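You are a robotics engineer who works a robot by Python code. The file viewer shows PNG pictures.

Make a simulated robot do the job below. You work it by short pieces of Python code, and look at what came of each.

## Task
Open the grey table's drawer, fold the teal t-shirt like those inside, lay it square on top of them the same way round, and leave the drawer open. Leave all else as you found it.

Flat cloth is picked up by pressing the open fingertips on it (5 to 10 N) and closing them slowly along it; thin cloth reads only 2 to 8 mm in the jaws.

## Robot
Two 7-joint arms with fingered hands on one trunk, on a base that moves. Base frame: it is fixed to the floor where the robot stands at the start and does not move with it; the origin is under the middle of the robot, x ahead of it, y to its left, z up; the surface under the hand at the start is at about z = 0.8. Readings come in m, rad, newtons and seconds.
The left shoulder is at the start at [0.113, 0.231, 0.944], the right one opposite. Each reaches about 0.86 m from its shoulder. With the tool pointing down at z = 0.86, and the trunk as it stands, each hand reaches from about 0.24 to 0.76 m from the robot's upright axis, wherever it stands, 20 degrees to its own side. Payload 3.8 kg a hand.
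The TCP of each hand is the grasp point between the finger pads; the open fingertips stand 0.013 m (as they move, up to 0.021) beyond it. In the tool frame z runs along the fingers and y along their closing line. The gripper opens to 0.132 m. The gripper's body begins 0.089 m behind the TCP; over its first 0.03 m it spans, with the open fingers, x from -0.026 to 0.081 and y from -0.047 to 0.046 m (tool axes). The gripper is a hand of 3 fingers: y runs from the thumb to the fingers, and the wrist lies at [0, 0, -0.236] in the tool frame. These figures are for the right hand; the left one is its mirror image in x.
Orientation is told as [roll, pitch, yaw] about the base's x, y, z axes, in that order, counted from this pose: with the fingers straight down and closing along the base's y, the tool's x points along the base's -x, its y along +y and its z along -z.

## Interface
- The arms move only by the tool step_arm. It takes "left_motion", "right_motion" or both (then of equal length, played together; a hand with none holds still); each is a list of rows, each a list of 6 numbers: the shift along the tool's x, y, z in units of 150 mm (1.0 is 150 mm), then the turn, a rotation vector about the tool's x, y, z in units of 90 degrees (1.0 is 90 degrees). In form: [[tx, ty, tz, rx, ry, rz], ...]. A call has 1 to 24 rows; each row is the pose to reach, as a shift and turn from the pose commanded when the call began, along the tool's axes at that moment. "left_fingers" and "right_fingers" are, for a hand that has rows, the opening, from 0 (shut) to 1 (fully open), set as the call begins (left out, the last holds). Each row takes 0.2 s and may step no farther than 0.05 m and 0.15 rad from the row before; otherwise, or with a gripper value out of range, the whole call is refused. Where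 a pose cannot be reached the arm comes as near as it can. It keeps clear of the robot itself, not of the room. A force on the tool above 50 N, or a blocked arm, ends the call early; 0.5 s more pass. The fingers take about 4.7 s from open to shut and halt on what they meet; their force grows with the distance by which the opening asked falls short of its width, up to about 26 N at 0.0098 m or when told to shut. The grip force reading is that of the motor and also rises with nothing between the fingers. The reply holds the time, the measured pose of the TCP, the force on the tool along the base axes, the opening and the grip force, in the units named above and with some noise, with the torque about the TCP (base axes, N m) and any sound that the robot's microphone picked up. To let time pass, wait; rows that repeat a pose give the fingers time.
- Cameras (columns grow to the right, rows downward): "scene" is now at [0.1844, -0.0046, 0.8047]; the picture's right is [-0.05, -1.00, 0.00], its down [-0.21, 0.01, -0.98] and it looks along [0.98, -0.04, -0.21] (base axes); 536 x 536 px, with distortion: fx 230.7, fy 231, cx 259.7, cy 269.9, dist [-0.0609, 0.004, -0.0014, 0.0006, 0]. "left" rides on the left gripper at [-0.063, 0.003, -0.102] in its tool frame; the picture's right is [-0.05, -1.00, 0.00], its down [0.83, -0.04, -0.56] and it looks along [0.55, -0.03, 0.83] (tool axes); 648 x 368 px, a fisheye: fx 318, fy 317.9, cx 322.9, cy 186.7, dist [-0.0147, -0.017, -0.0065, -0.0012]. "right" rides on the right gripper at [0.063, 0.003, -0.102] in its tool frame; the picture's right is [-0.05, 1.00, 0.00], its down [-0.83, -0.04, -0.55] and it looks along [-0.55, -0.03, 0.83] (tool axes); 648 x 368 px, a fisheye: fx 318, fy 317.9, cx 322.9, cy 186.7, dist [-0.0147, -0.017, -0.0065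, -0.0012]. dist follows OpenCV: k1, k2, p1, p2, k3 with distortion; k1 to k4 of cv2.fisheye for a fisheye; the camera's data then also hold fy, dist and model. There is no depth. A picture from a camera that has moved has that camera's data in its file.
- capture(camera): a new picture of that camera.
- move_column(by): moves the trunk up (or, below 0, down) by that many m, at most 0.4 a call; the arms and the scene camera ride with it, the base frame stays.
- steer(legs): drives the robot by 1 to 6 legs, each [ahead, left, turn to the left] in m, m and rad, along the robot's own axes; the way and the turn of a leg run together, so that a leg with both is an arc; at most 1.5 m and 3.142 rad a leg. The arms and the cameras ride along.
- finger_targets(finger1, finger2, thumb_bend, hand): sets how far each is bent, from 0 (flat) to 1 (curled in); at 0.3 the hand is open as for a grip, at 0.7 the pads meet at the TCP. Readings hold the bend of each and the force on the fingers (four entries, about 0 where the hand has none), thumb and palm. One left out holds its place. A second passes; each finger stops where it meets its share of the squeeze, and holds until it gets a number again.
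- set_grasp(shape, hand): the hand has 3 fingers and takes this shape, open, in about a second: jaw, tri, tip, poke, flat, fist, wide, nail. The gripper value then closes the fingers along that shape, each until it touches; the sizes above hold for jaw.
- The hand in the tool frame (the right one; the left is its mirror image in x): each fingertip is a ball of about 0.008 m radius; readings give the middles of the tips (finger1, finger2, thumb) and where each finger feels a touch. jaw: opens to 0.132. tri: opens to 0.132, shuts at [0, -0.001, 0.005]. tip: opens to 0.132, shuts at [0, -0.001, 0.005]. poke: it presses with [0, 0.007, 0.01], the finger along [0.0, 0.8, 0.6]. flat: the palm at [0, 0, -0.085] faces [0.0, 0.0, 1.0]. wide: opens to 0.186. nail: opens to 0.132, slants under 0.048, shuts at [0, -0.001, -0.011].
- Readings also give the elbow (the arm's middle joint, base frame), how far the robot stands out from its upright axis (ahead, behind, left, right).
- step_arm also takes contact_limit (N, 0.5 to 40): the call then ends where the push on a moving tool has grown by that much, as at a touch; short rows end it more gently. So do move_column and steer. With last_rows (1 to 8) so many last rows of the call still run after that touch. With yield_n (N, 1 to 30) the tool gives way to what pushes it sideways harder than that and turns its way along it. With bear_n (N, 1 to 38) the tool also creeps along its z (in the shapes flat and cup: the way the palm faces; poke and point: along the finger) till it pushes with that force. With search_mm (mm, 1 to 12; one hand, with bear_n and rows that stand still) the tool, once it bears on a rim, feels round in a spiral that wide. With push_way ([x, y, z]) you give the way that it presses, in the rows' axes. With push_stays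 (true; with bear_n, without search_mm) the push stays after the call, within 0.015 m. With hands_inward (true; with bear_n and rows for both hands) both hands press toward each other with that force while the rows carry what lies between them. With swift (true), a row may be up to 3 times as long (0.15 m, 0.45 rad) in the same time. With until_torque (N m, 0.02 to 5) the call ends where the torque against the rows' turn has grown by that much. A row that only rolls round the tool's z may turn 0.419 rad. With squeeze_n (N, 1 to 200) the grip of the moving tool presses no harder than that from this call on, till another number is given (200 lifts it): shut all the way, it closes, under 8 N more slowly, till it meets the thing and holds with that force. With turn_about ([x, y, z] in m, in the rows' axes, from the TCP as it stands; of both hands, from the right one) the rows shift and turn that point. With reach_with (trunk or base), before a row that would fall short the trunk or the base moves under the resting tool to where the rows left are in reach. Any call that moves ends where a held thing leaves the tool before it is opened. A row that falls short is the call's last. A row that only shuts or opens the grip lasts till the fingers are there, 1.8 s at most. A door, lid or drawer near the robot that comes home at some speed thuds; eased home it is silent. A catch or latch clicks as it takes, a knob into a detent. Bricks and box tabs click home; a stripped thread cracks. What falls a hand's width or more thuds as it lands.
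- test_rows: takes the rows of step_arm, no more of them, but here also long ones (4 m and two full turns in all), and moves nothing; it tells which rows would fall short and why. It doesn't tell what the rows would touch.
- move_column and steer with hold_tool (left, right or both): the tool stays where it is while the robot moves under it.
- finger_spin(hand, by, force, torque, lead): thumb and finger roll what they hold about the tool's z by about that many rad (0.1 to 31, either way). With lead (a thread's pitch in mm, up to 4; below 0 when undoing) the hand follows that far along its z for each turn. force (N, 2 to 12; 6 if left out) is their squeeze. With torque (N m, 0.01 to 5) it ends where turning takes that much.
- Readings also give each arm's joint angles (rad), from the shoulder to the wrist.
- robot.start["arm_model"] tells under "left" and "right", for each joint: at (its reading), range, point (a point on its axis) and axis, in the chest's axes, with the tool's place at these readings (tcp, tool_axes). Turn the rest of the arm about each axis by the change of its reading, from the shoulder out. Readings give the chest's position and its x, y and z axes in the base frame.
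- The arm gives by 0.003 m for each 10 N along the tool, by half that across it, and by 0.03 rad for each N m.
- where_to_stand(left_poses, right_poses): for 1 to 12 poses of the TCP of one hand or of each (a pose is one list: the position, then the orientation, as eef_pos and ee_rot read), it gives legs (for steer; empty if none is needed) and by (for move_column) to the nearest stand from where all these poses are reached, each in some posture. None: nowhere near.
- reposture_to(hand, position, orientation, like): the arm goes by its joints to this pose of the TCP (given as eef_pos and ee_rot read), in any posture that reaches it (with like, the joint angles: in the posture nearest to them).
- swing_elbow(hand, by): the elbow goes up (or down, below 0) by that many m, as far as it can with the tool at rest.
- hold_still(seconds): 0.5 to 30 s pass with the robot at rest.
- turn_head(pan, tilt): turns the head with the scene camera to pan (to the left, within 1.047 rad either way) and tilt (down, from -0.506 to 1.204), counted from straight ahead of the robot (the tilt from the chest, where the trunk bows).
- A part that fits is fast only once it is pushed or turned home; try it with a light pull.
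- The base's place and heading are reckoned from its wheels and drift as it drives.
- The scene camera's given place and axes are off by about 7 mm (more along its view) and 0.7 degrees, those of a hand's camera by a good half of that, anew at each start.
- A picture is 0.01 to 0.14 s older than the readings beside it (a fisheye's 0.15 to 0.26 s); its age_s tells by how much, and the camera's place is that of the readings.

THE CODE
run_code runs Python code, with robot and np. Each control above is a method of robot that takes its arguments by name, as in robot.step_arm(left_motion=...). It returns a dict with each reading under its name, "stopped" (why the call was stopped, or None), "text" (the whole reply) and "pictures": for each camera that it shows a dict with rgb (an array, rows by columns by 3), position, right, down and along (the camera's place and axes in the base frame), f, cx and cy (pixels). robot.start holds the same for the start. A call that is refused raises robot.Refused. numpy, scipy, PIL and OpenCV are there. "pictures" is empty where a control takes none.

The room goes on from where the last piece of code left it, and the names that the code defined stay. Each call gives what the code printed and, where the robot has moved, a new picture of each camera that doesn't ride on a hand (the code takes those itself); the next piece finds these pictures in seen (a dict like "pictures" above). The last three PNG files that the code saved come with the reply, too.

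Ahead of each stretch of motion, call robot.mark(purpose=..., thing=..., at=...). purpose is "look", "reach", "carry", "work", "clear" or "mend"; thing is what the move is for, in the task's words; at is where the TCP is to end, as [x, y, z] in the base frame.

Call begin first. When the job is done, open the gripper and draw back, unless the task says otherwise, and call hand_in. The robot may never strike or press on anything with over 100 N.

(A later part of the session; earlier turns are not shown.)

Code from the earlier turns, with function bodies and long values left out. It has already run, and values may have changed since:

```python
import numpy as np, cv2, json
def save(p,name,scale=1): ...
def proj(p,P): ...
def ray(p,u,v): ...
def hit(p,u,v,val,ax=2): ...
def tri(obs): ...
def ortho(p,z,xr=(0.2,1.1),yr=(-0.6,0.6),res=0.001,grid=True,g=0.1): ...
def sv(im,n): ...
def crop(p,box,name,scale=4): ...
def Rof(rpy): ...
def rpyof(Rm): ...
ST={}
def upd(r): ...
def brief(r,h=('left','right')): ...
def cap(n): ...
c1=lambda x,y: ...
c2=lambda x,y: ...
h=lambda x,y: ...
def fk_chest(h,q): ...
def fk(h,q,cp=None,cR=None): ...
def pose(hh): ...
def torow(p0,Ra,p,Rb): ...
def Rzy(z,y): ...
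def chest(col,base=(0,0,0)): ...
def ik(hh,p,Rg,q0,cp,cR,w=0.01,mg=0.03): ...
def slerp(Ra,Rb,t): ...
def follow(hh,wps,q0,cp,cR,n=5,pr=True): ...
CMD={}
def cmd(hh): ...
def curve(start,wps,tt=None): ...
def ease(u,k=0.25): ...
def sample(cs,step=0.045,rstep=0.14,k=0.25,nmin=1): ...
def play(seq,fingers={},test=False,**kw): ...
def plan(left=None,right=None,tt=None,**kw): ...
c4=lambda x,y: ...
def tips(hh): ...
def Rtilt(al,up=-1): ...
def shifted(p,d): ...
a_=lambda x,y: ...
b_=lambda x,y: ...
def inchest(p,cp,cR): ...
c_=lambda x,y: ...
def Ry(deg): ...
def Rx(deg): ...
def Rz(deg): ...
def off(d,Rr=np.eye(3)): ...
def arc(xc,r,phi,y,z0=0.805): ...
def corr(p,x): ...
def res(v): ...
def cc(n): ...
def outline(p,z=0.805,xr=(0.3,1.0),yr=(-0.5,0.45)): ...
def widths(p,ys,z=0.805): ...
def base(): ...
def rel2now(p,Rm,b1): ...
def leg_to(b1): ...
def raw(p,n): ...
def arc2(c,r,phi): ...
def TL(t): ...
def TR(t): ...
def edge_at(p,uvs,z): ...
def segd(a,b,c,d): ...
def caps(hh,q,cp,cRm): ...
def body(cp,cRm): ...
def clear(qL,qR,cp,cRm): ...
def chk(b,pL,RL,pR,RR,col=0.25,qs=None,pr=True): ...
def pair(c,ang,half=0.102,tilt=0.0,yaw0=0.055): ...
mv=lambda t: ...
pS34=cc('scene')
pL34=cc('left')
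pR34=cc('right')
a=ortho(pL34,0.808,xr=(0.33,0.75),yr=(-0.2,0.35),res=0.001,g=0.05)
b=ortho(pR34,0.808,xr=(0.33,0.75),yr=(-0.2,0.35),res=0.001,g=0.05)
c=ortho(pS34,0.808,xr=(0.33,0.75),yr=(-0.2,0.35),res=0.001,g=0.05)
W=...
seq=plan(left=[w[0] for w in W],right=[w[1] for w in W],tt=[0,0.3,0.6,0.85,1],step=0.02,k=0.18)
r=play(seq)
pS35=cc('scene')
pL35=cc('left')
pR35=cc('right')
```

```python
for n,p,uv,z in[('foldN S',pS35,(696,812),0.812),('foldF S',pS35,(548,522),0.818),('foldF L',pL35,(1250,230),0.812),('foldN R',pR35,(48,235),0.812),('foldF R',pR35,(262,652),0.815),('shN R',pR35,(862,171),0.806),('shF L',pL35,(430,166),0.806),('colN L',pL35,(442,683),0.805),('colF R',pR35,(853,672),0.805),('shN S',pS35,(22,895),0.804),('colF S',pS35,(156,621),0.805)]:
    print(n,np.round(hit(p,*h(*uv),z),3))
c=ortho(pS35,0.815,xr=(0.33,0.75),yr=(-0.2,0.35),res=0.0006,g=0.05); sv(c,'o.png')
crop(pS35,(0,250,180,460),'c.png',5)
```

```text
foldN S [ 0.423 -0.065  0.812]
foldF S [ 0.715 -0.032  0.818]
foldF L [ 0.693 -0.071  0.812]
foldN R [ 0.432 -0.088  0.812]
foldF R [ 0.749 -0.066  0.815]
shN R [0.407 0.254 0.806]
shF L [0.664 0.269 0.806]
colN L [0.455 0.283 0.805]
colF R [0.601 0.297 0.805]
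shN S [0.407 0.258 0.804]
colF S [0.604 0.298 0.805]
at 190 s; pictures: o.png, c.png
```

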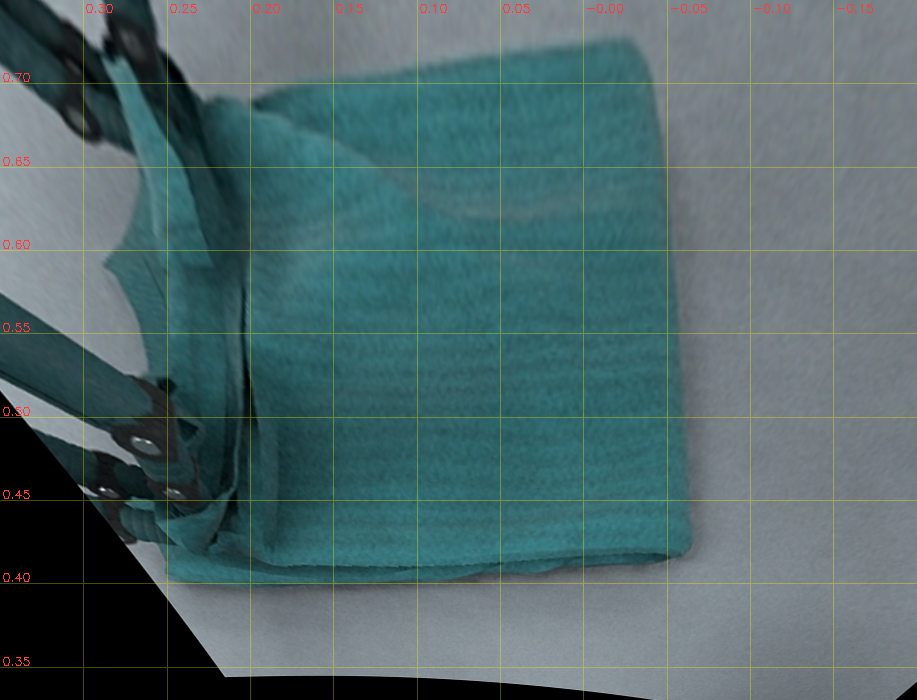

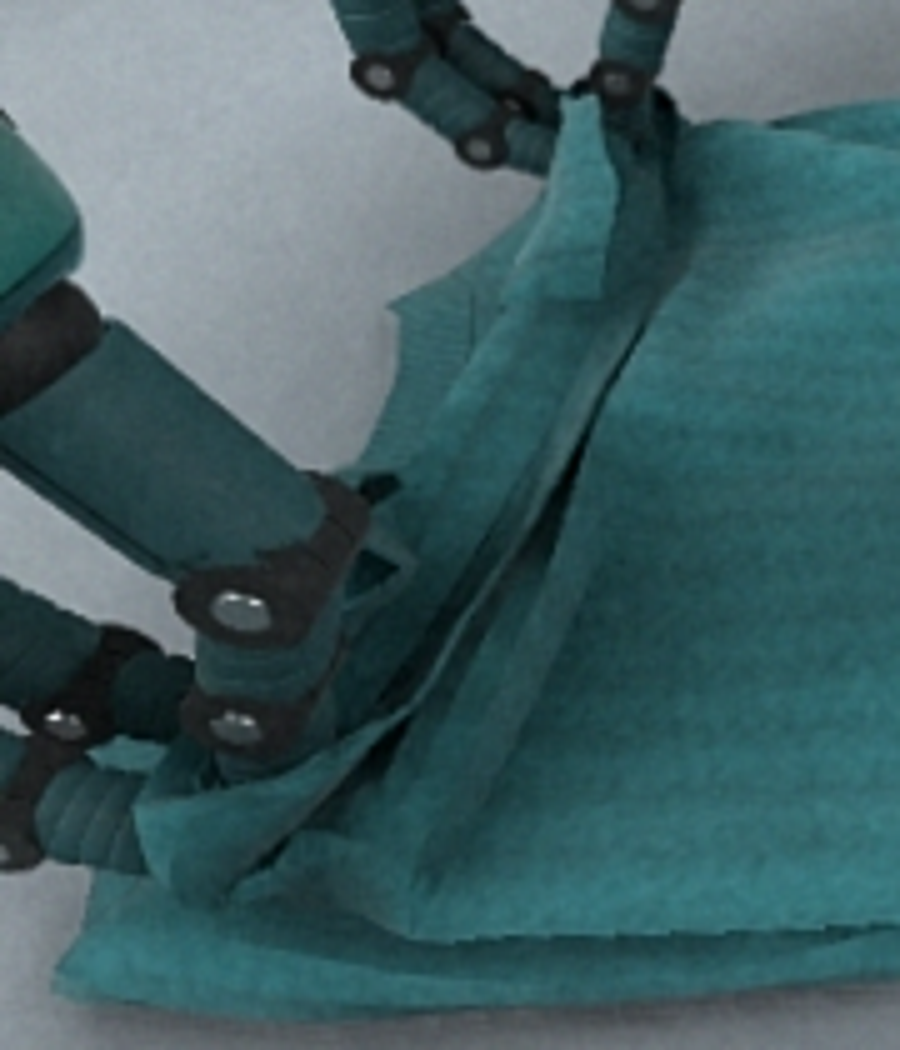

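```python
def pz(w,dz): return (w[0][0],w[0][1]),(w[1][0]+[0,0,dz],w[1][1])
W=[pz(pair([0.539,0.214,0.838],0.07,tilt=2),0.001),pz(pair([0.538,0.232,0.8345],0.07,tilt=6),0.001),pz(pair([0.534,0.303,0.8335],0.07,tilt=8),0.001),pair([0.533,0.312,0.87],0.07,tilt=8)]
seq=plan(left=[w[0] for w in W],right=[w[1] for w in W],tt=[0,0.2,0.35,0.8,1],step=0.011,rstep=0.08,k=0.1); play(seq,test=True)
```

```text
25 rows; ['every row is in reach']
at 190 s; pictures: scene
```

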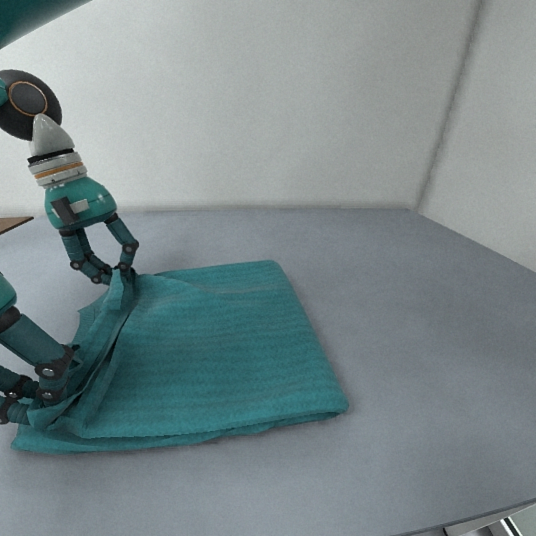

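```python
robot.mark(purpose='look',thing='the teal t-shirt',at=[float(x) for x in cmd('left')[0]])
keep=dict(CMD); r=upd(robot.turn_head(pan=0.45,tilt=0.62)); print(r['head pan, tilt'],r.get('cut short')); CMD.update(keep)
robot.mark(purpose='clear',thing='the teal t-shirt',at=[float(x) for x in cmd('left')[0]])
r=play({hh:[cmd(hh)] for hh in('left','right')},fingers={'left':0.38,'right':0.38}); brief(r)
pS36=cc('scene'); pL36=cc('left'); pR36=cc('right'); save(pL36,'l.png',2); save(pR36,'r.png',2); save(pS36,'s.png',2)
```

```text
[0.449, 0.62] None
t 192.2 stopped None {'left_mean force': [-0.03, -0.65, -0.39], 'right_mean force': [-0.26, -0.53, 0.09], "left joints allow a turn about the tool's z of": [2.269, -4.189], "right joints allow a turn about the tool's z of": [3.142, -2.793]}
left pos [0.6407, 0.2316, 0.8424] rot [-0.209, 0.0, 0.072] F [0.1, -0.5, -0.4] w 0.0508 gf 0.1 elbow [0.4321, 0.46, 1.1948] q [1.543, 1.058, -1.658, 1.496, -1.312, 0.981, -0.75]
right pos [0.4373, 0.2169, 0.8422] rot [-0.206, 0.002, 0.073] F [-0.3, -0.4, 0.2] w 0.0504 gf 0.1 elbow [0.3909, -0.019, 1.155] q [1.794, -0.182, -1.557, 1.082, 1.592, -1.494, -0.115]
base [0.1007, 0.0544, -0.093] chest [0.0915, 0.0585, 1.1765] [0.982, -0.0905, -0.1657] trunk [-0.472, 0.009] out [0.61, 0.28, 0.51, 0.32] head [0.449, 0.62]
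at 192 s; pictures: scene, l.png, r.png, s.png
```

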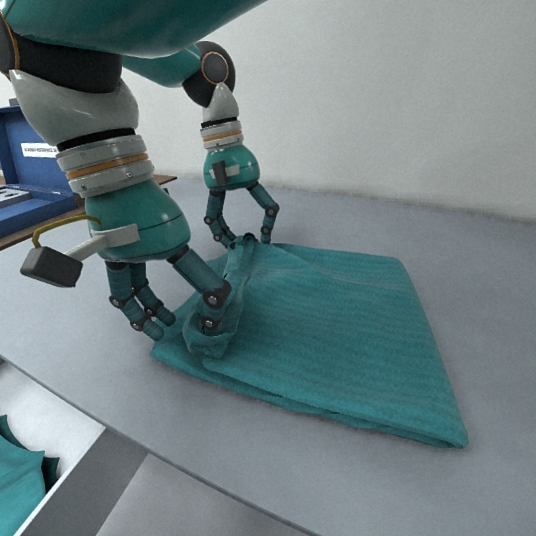

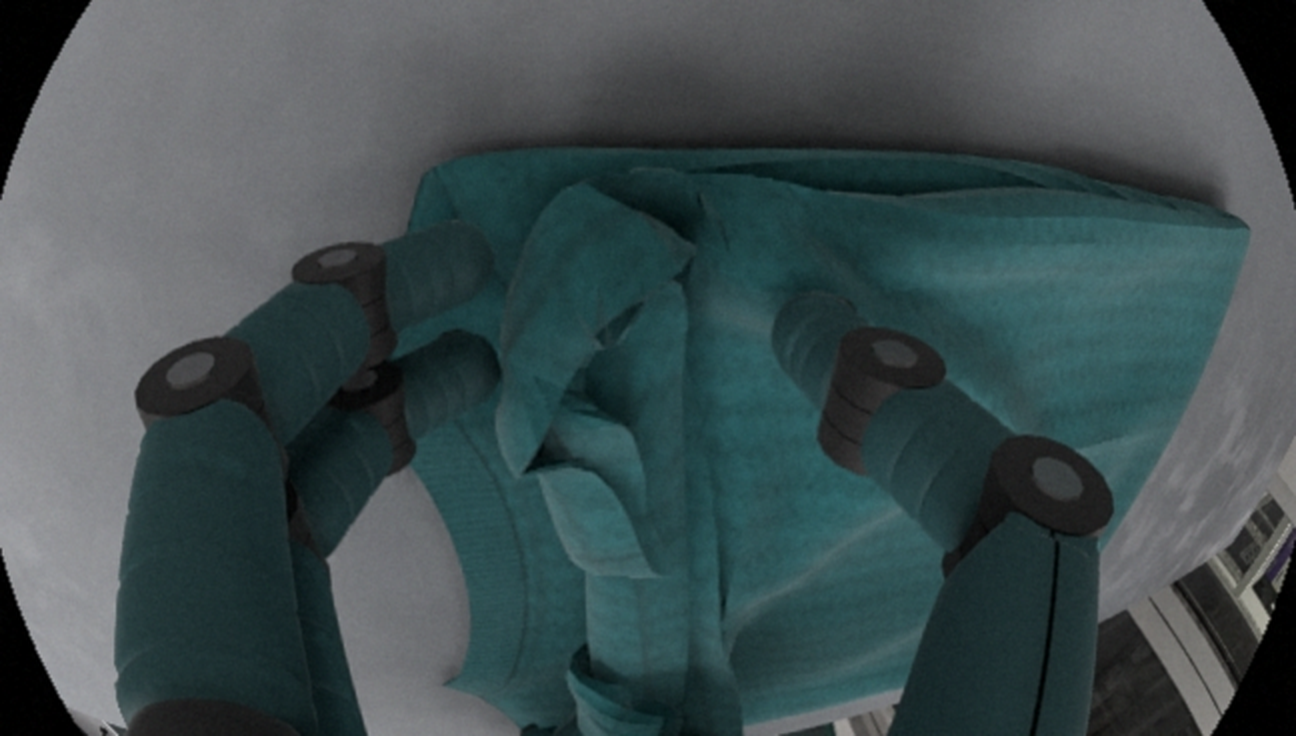

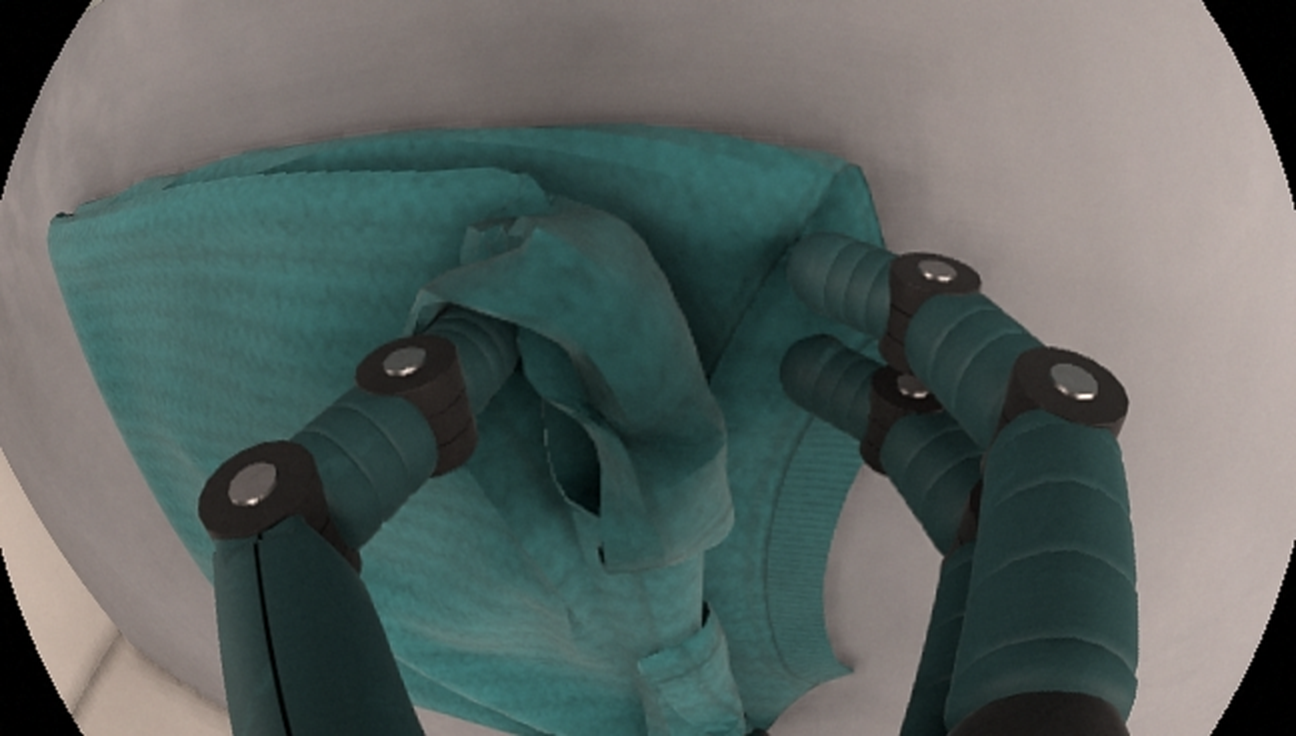

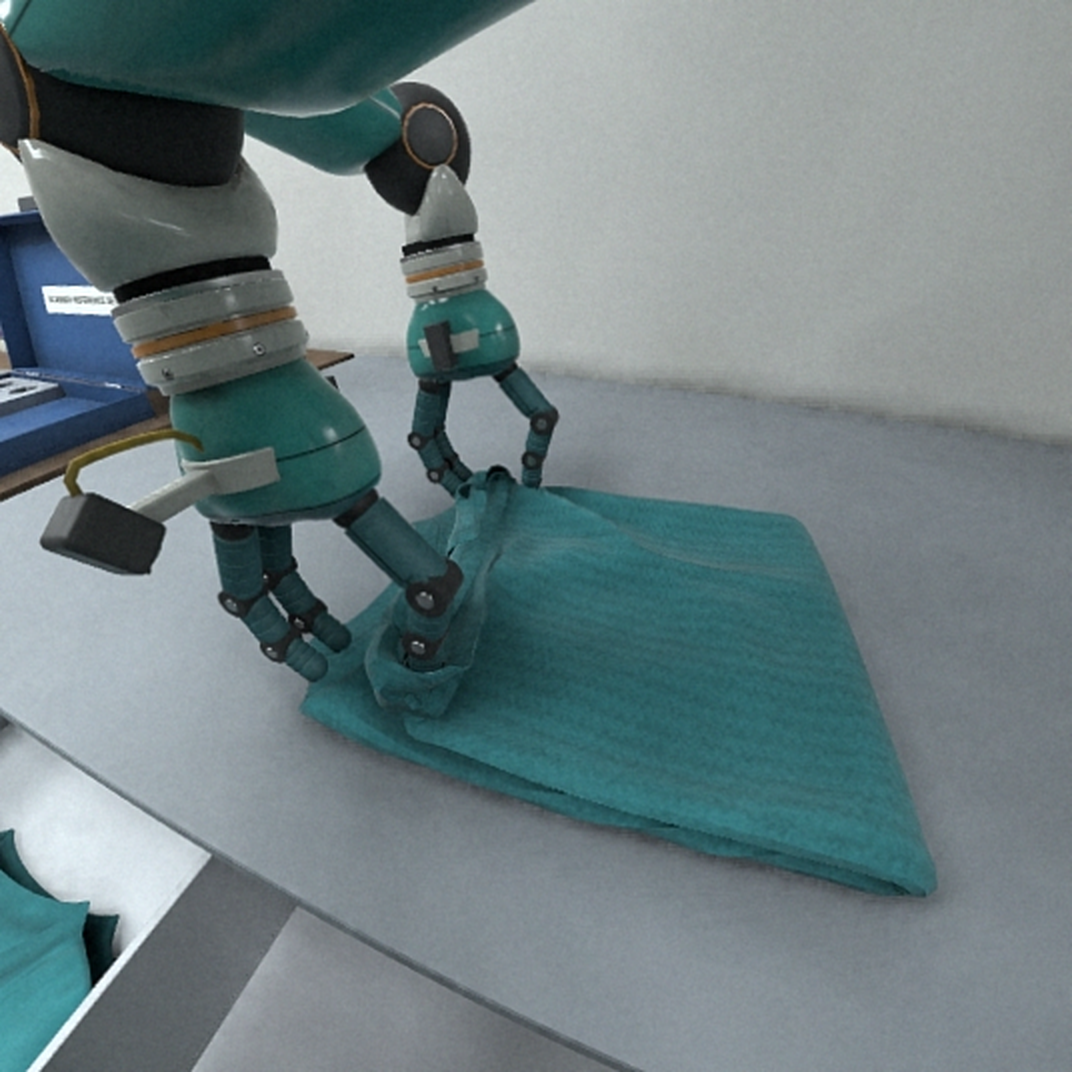

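```python
W=[pz(pair([0.538,0.236,0.836],0.07,tilt=2),0.001),pz(pair([0.5355,0.278,0.834],0.07,tilt=8),0.001)]
seq=plan(left=[w[0] for w in W],right=[w[1] for w in W],tt=[0,0.45,1],step=0.009,rstep=0.07,k=0.15)
robot.mark(purpose='work',thing='the teal t-shirt',at=[float(x) for x in W[-1][0][0]])
r=play(seq); brief(r)
pS37=cc('scene'); pL37=cc('left'); pR37=cc('right'); save(pL37,'l.png',2); save(pR37,'r.png',2); save(pS37,'s.png',2)
```

```text
t 195.1 stopped None {"left joints allow a turn about the tool's z of": [2.269, -3.84], "right joints allow a turn about the tool's z of": [3.142, -2.793]}
left pos [0.6373, 0.2845, 0.835] rot [0.138, 0.002, 0.07] F [0.3, -0.4, -0.6] w 0.0504 gf 0.0 elbow [0.4459, 0.4329, 1.208] q [1.639, 0.981, -1.796, 1.471, -1.484, 1.178, -0.602]
right pos [0.4346, 0.2707, 0.8358] rot [0.136, 0.0, 0.068] F [-0.3, -0.3, 0.1] w 0.0504 gf 0.1 elbow [0.405, -0.0508, 1.1382] q [1.705, -0.093, -1.496, 1.213, 1.504, -1.211, -0.079]
base [0.1007, 0.0544, -0.093] chest [0.0918, 0.0583, 1.1761] [0.9817, -0.0904, -0.1677] trunk [-0.472, 0.009] out [0.6, 0.28, 0.49, 0.32] head [0.449, 0.62]
at 195 s; pictures: scene, l.png, r.png, s.png
```

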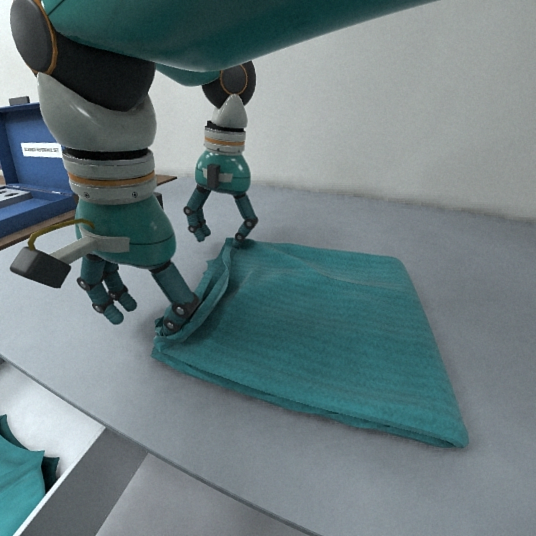

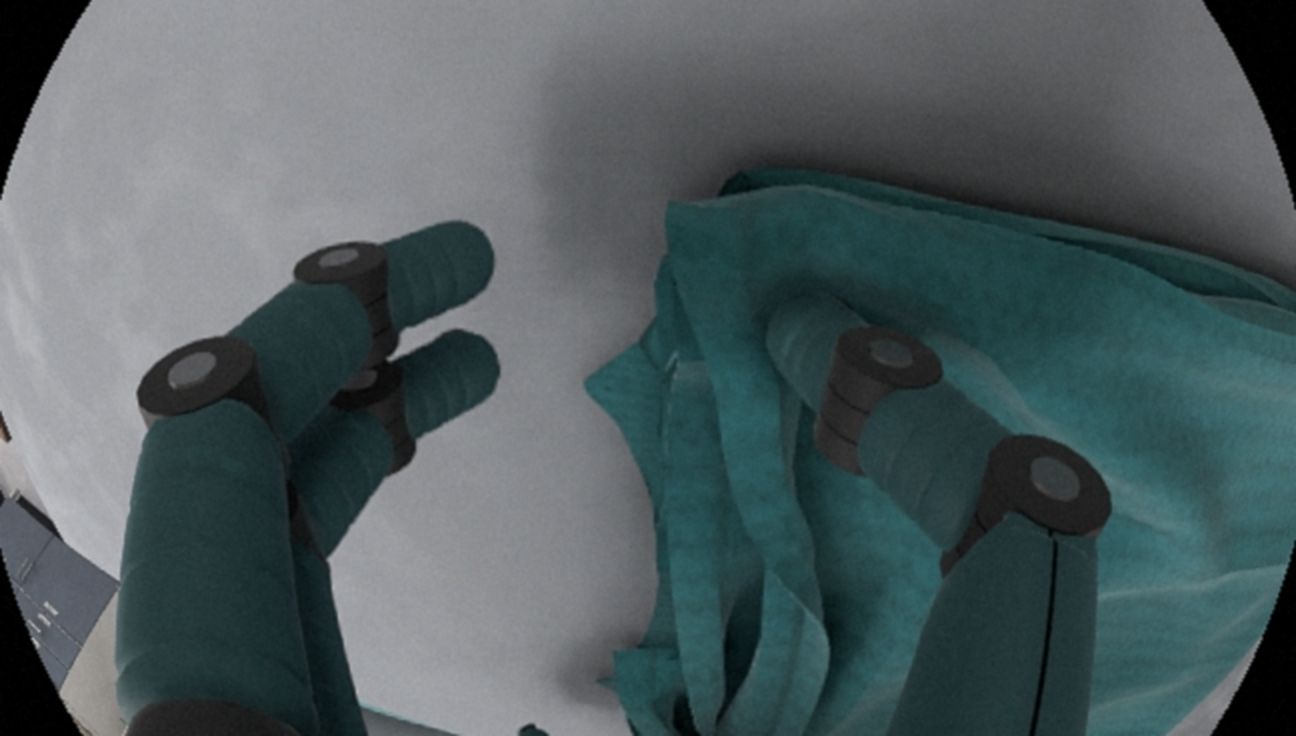

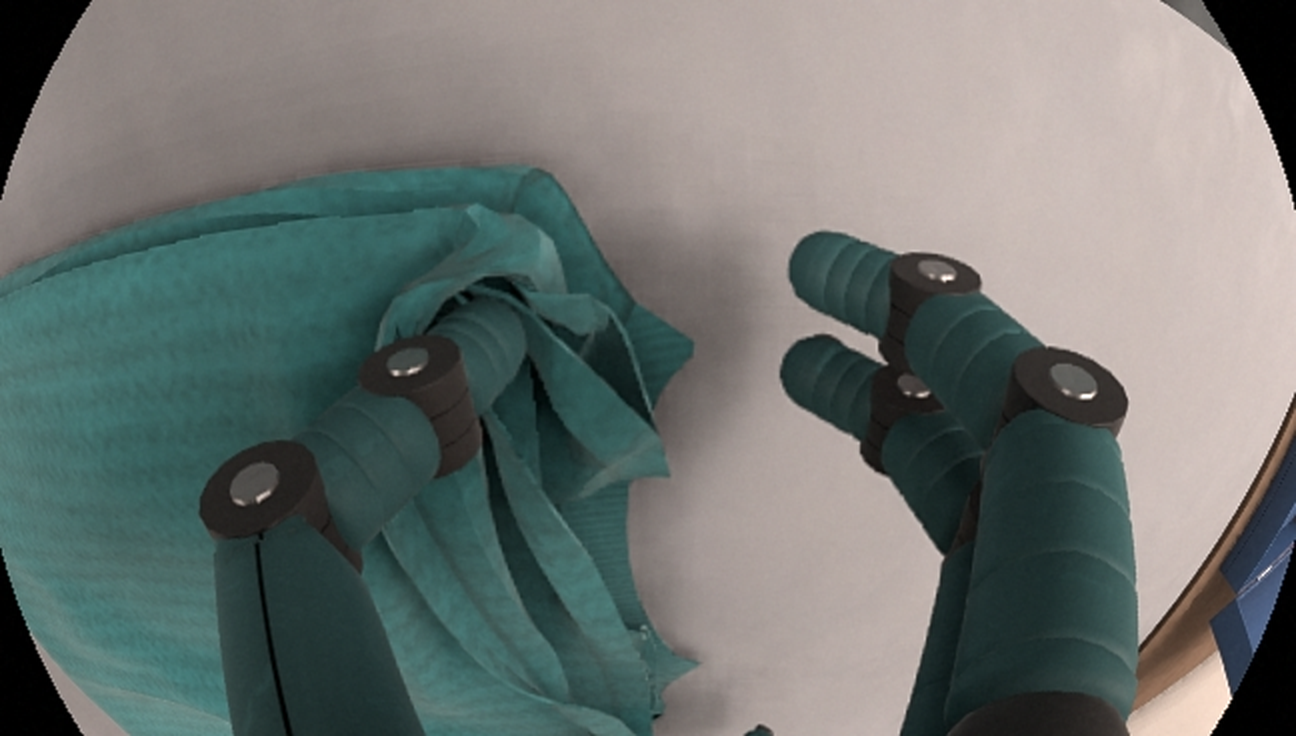

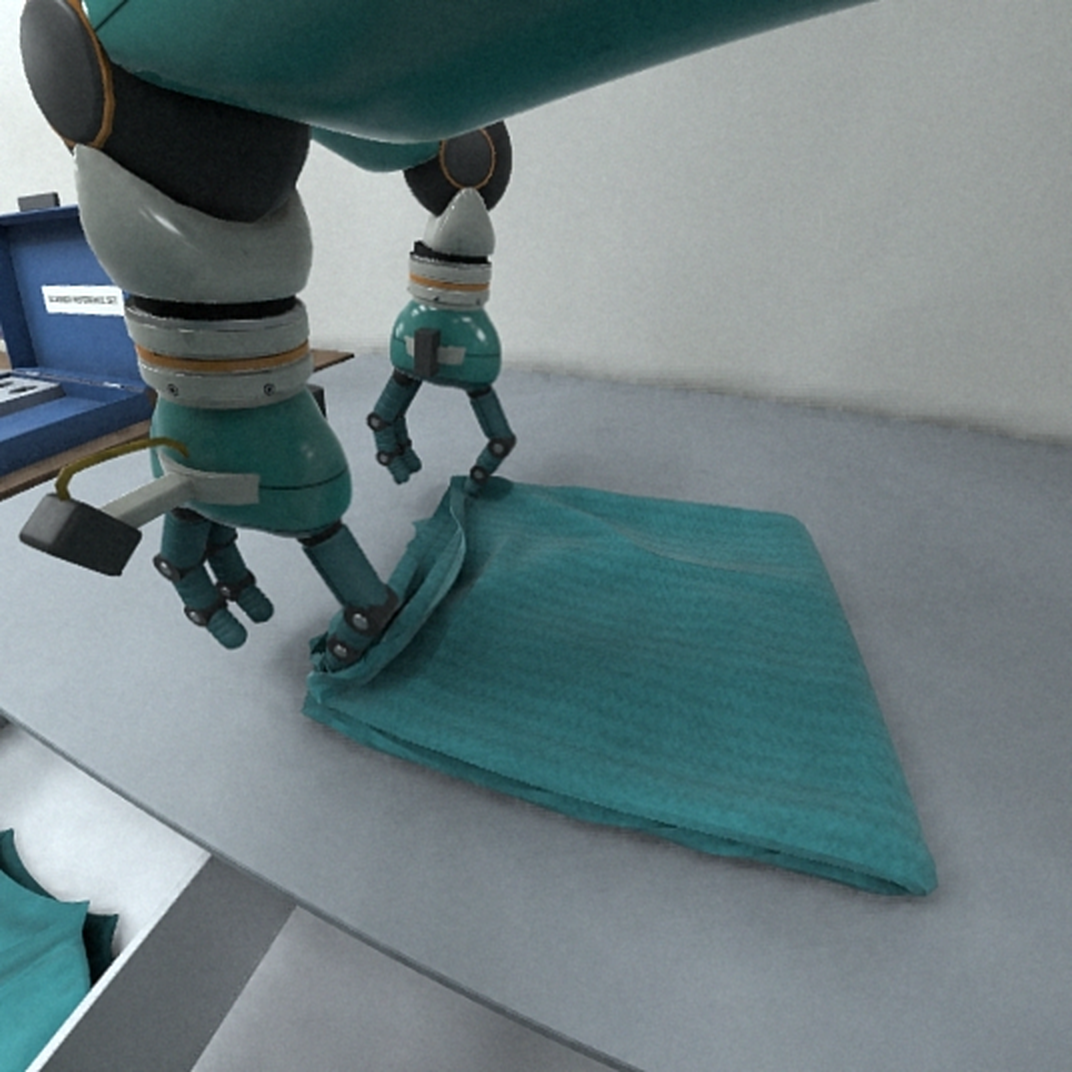

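```python
W=[pair([0.535,0.288,0.858],0.07,tilt=6),pair([0.537,0.268,0.888],0.07,tilt=2),pair([0.539,0.235,0.895],0.07,tilt=0)]
seq=plan(left=[w[0] for w in W],right=[w[1] for w in W],step=0.015,k=0.2); 
robot.mark(purpose='clear',thing='the teal t-shirt',at=[float(x) for x in W[-1][0][0]])
r=play(seq); brief(r)
pS38=cc('scene'); pL38=cc('left'); pR38=cc('right'); save(pL38,'l.png',2); save(pR38,'r.png',2); crop(pS38,(130,200,330,400),'c.png',5)
```

```text
t 197.7 stopped None {"left joints allow a turn about the tool's z of": [2.269, -3.665], "right joints allow a turn about the tool's z of": [2.967, -2.967]}
left pos [0.6411, 0.2423, 0.8955] rot [0.003, 0.005, 0.07] F [0.2, -0.2, -0.5] w 0.0504 gf 0.1 elbow [0.4409, 0.4371, 1.2361] q [1.716, 1.021, -1.724, 1.51, -1.358, 1.197, -0.628]
right pos [0.4376, 0.2282, 0.8948] rot [0.003, -0.004, 0.07] F [-0.4, -0.4, -0.1] w 0.0496 gf 0.0 elbow [0.4159, -0.066, 1.1841] q [1.824, 0.0, -1.45, 1.333, 1.599, -1.384, -0.04]
base [0.1007, 0.0544, -0.093] chest [0.0914, 0.0586, 1.1766] [0.9821, -0.0905, -0.1651] trunk [-0.472, 0.009] out [0.61, 0.28, 0.49, 0.32] head [0.449, 0.62]
at 198 s; pictures: scene, l.png, r.png, c.png
```

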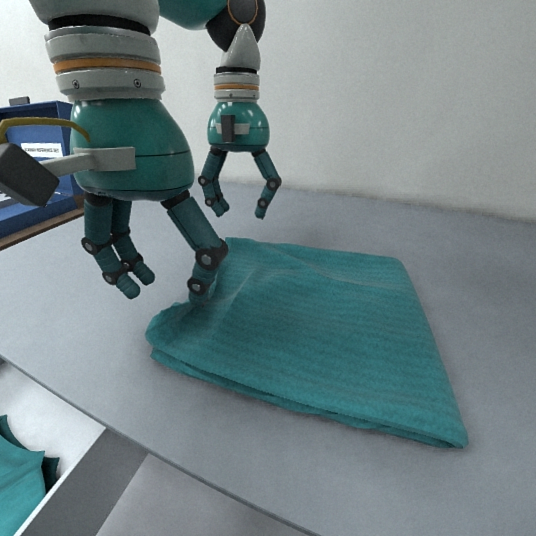

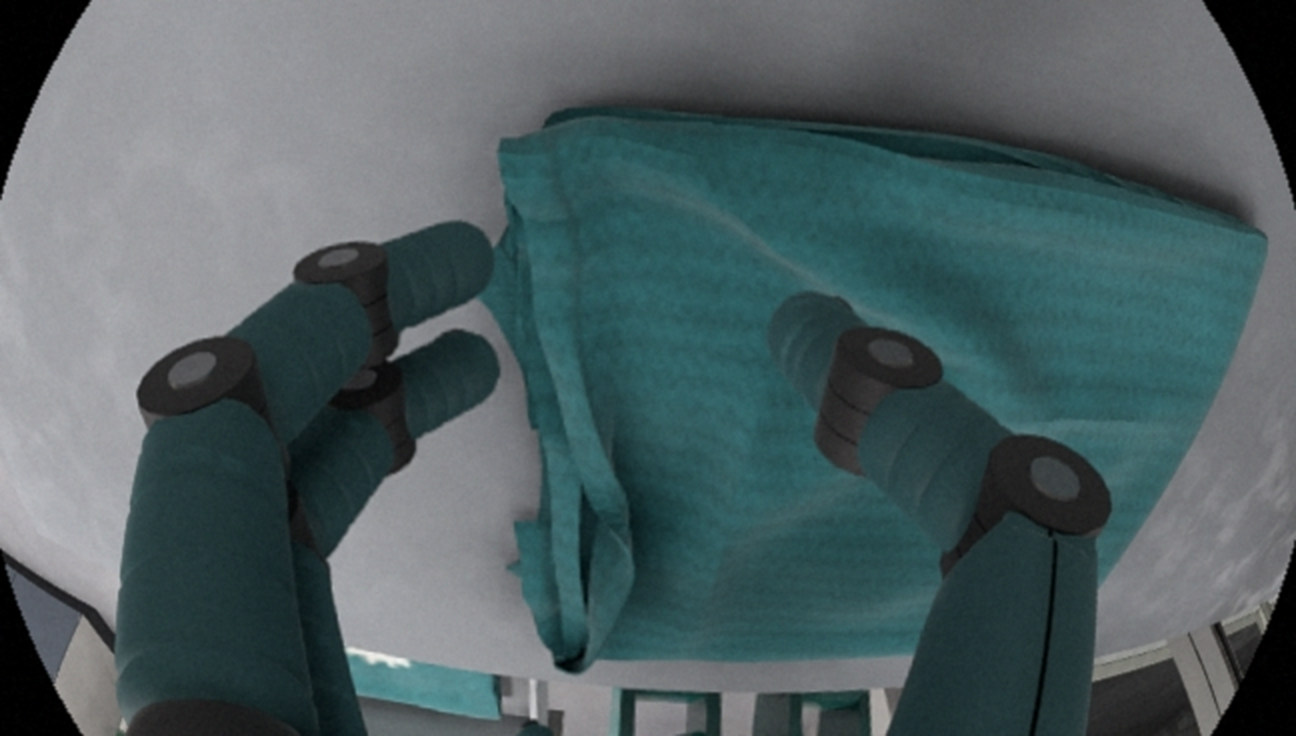

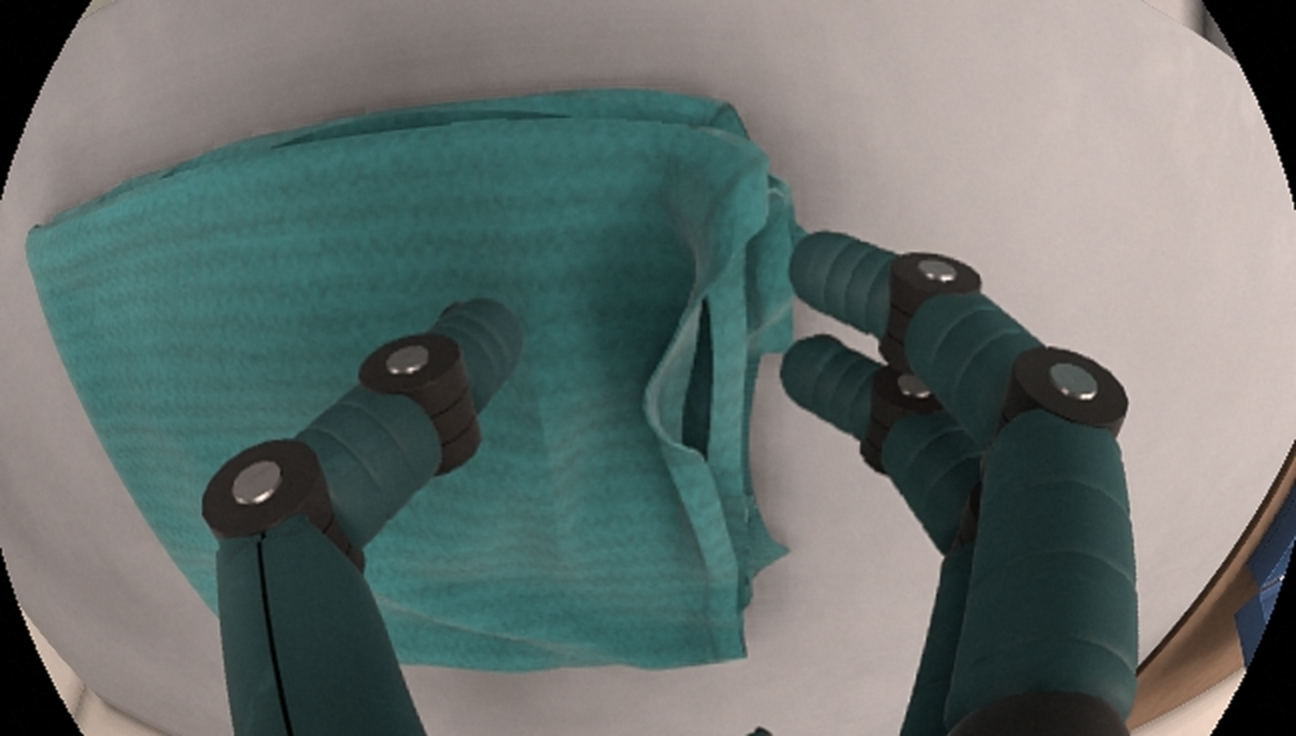

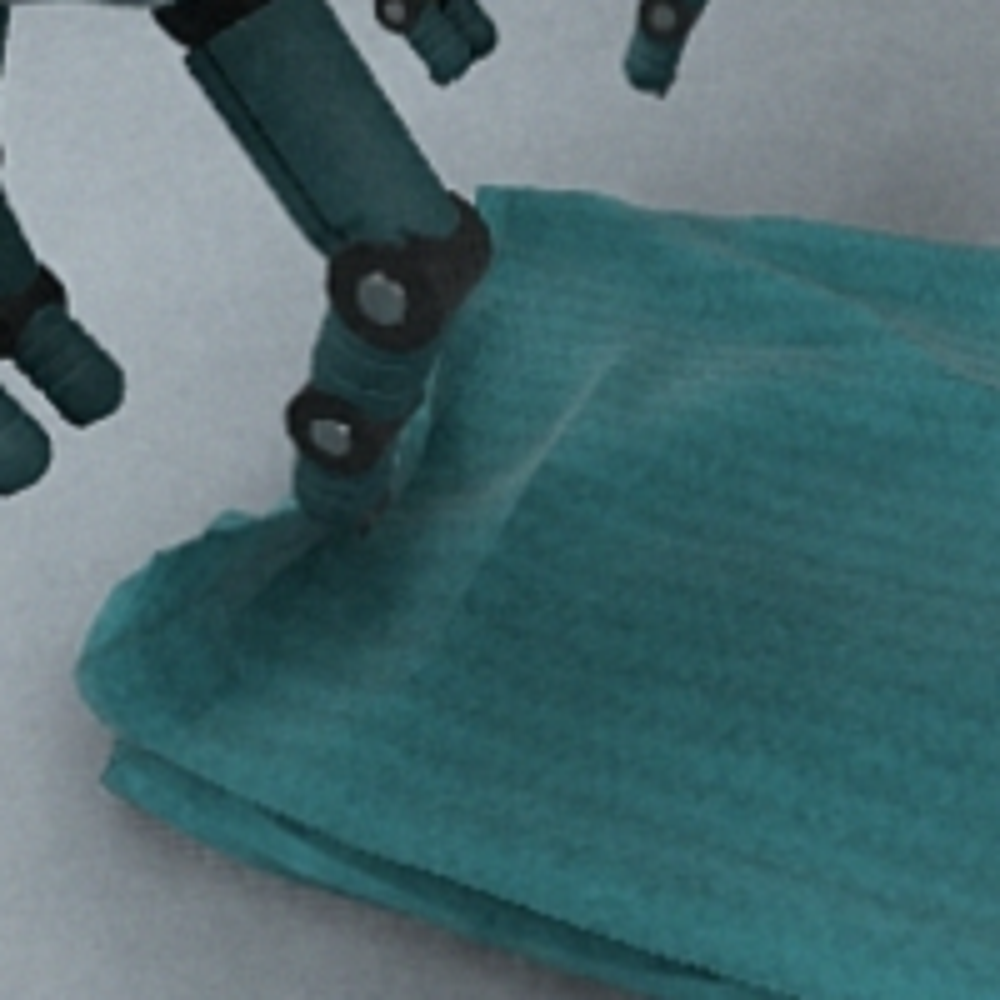

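```python
a=ortho(pL38,0.812,xr=(0.36,0.74),yr=(-0.12,0.35),res=0.0008,g=0.05); b=ortho(pR38,0.812,xr=(0.36,0.74),yr=(-0.12,0.35),res=0.0008,g=0.05)
sv(np.hstack([a,b]),'o.png')
print('foldN',tri([(pR38,*h(27,240)),(pS38,*h(936,886))]))
print('foldF',tri([(pL38,*h(1268,238)),(pS38,*h(800,519))]))
print('hemF',tri([(pL38,*h(498,142)),(pR38,*h(746,657))]))
print('colF',tri([(pL37,*h(585,384)),(pR38,*h(791,551))]))
print('colN',tri([(pL38,*h(505,568)),(pR37,*h(695,348))]))
print('shN',hit(pR38,*h(727,103),0.808),'shF',hit(pL38,*h(552,113),0.808))
```

```text
foldN (array([ 0.42421895, -0.06536783,  0.81595738]), [array([ 0.3, -1.4]), array([ 0.5, -1.6])])
foldF (array([ 0.69599831, -0.03099499,  0.82774796]), [array([1.4, 0.5]), array([-0.8,  0.8])])
hemF (array([0.65957842, 0.28102399, 0.82727162]), [array([-1.7, -0. ]), array([-0.8, -0.1])])
colF (array([0.60399075, 0.29772702, 0.80181795]), [array([-2., -0.]), array([-1. , -0.1])])
colN (array([0.45278145, 0.28433017, 0.80430811]), [array([-0.7,  0. ]), array([-1.4,  0. ])])
shN [0.40445784 0.24876659 0.808     ] shF [0.66485745 0.26852018 0.808     ]
at 198 s; pictures: o.png
```

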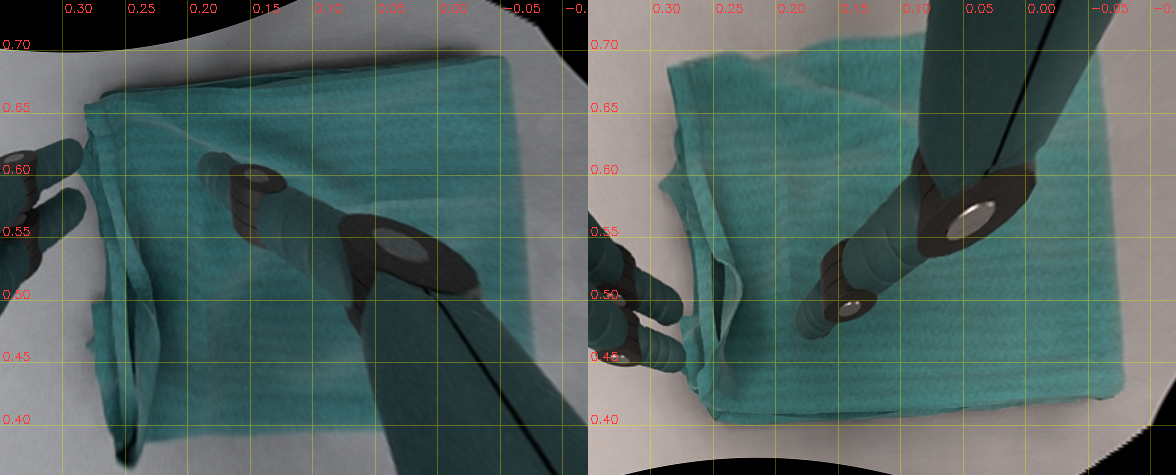

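```python
b0=base(); qs=(np.array(ST['left_joint angles']),np.array(ST['right_joint angles']))
def pair2(c,ang,half=0.097,tilt=0.0): return pair(c,ang,half,tilt)
for c,ang,t in[([0.535,0.218,0.818],0.085,0),([0.54,0.17,0.95],0.085,0),([0.55,0.10,1.07],0.085,0),([0.55,0.06,1.125],0.3,0),([0.54,0.03,1.125],0.9,0),([0.52,0.015,1.125],1.48,0)]:
    a,b=pair2(c,ang,tilt=t); qs=chk(b0,*a,*b,qs=qs)
print('drawer')
for col,bx in((0.25,-0.37),(0.17,-0.40)):
    q2=qs
    for c,t in[([bx+0.42,0.477,1.125-(0.25-col)],0),([-0.06,0.477,0.98],0),([0.06,0.477,0.82],0),([0.19,0.477,0.695],12),([0.28,0.477,0.695],-25)]:
        a,b=pair2(c,np.pi/2,tilt=-t); q2=chk((bx,0.477,0),*a,*b,col=col,qs=q2)
print(a[1][:,2])
```

```text
[ 0.1   0.05 -0.09] [0.63 0.23 0.82] err 0.000/0.00 0.000/0.00 arm 0.044 body 0.053 elR y -0.08 [ 1.6  0.9 -1.8  1.5 -1.5  1.1 -0.5] [ 1.7 -0.  -1.6  1.3  1.5 -1.3 -0.1]
[ 0.1   0.05 -0.09] [0.64 0.18 0.95] err 0.000/0.00 0.000/0.00 arm 0.044 body 0.071 elR y -0.13 [ 1.8  0.9 -1.7  1.5 -1.3  1.3 -0.5] [ 1.9  0.2 -1.4  1.6  1.7 -1.4 -0. ]
[ 0.1   0.05 -0.09] [0.65 0.11 1.07] err 0.000/0.00 0.000/0.00 arm 0.044 body 0.073 elR y -0.21 [ 2.   0.8 -1.6  1.3 -1.2  1.5 -0.5] [ 2.   0.5 -1.2  1.7  1.9 -1.6 -0.1]
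[ 0.1   0.05 -0.09] [0.64 0.09 1.12] err 0.000/0.00 0.000/0.00 arm 0.044 body 0.101 elR y -0.26 [ 2.1  0.7 -1.6  1.2 -1.1  1.6 -0.3] [ 2.   0.7 -1.2  1.8  2.  -1.7 -0.4]
[ 0.1   0.05 -0.09] [0.6  0.11 1.12] err 0.000/0.00 0.000/0.00 arm 0.044 body 0.137 elR y -0.32 [ 2.2  0.9 -1.7  1.4 -1.   1.5  0.4] [ 1.9  0.9 -1.1  1.8  1.9 -1.8 -1.1]
[ 0.1   0.05 -0.09] [0.53 0.11 1.12] err 0.000/0.00 0.000/0.00 arm 0.044 body 0.178 elR y -0.34 [ 2.3  1.  -1.8  1.8 -1.   1.4  1.1] [ 1.8  0.9 -1.1  1.8  1.9 -1.8 -1.8]
drawer
[-0.37  0.48  0.  ] [0.05 0.57 1.12] err 0.000/0.00 0.000/0.00 arm 0.044 body 0.177 elR y 0.11 [ 2.3  1.  -1.7  1.8 -1.   1.4  1.1] [ 1.8  0.9 -1.1  1.8  1.9 -1.8 -1.8]
[-0.37  0.48  0.  ] [-0.06  0.57  0.98] err 0.000/0.00 0.000/0.00 arm 0.044 body 0.065 elR y 0.08 [ 2.2  1.  -1.8  2.3 -1.3  1.1  1.6] [ 1.6  0.9 -1.2  2.3  1.7 -1.6 -1.5]
[-0.37  0.48  0.  ] [0.06 0.57 0.82] err 0.000/0.00 0.000/0.00 arm 0.044 body 0.173 elR y 0.11 [ 1.8  0.7 -2.   1.8 -1.5  0.9  1.3] [ 1.4  0.8 -1.4  1.8  1.4 -1.3 -1.8]
[-0.37  0.48  0.  ] [0.19 0.57 0.7 ] err 0.000/0.00 0.000/0.00 arm 0.044 body 0.201 elR y 0.19 [ 1.5  0.4 -2.   1.1 -1.6  0.7  1.1] [ 1.3  0.5 -1.5  1.1  1.2 -1.  -2.1]
[-0.37  0.48  0.  ] [0.28 0.57 0.7 ] err 0.068/0.38 0.068/0.38 arm 0.084 body 0.129 elR y 0.30 [ 1.4  0.2 -1.7  0.2 -1.1  1.2  0.3] [ 1.4  0.2 -1.4  0.2  1.7 -1.2 -2.9]
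[-0.4   0.48  0.  ] [0.02 0.57 1.04] err 0.000/0.00 0.000/0.00 arm 0.044 body 0.176 elR y 0.10 [ 2.5  1.1 -1.7  1.9 -1.   1.4  1.2] [ 2.   1.  -1.   1.9  1.9 -1.8 -1.7]
[-0.4   0.48  0.  ] [-0.06  0.57  0.98] err 0.000/0.00 0.000/0.00 arm 0.044 body 0.089 elR y 0.08 [ 2.4  1.1 -1.7  2.2 -1.1  1.3  1.5] [ 1.9  1.  -1.1  2.2  1.9 -1.7 -1.5]
[-0.4   0.48  0.  ] [0.06 0.57 0.82] err 0.000/0.00 0.000/0.00 arm 0.044 body 0.195 elR y 0.10 [ 2.1  0.9 -1.9  1.8 -1.4  1.1  1.3] [ 1.7  0.9 -1.3  1.8  1.5 -1.5 -1.8]
[-0.4   0.48  0.  ] [0.19 0.57 0.7 ] err 0.000/0.00 0.000/0.00 arm 0.044 body 0.213 elR y 0.16 [ 1.8  0.6 -1.9  1.3 -1.6  0.8  1.1] [ 1.5  0.7 -1.4  1.3  1.2 -1.1 -2.1]
[-0.4   0.48  0.  ] [0.28 0.57 0.7 ] err 0.057/0.33 0.057/0.33 arm 0.078 body 0.153 elR y 0.30 [ 1.7  0.2 -1.7  0.2 -1.1  1.4  0.3] [ 1.7  0.2 -1.4  0.2  1.7 -1.4 -2.9]
[-4.22618262e-01  9.38401050e-17 -9.06307787e-01]
at 198 s; pictures: none, as the robot has not moved
```

```python
print(base(), pose('left')[0], pose('right')[0])
ps=cc('scene'); pl=cc('left'); pr=cc('right')
save(ps,'s.png',2); save(pl,'l.png',2); save(pr,'r.png',2)
```

```text
[ 0.1007  0.0544 -0.093 ] [0.6411 0.2423 0.8955] [0.4376 0.2282 0.8948]
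at 198 s; pictures: s.png, l.png, r.png
```

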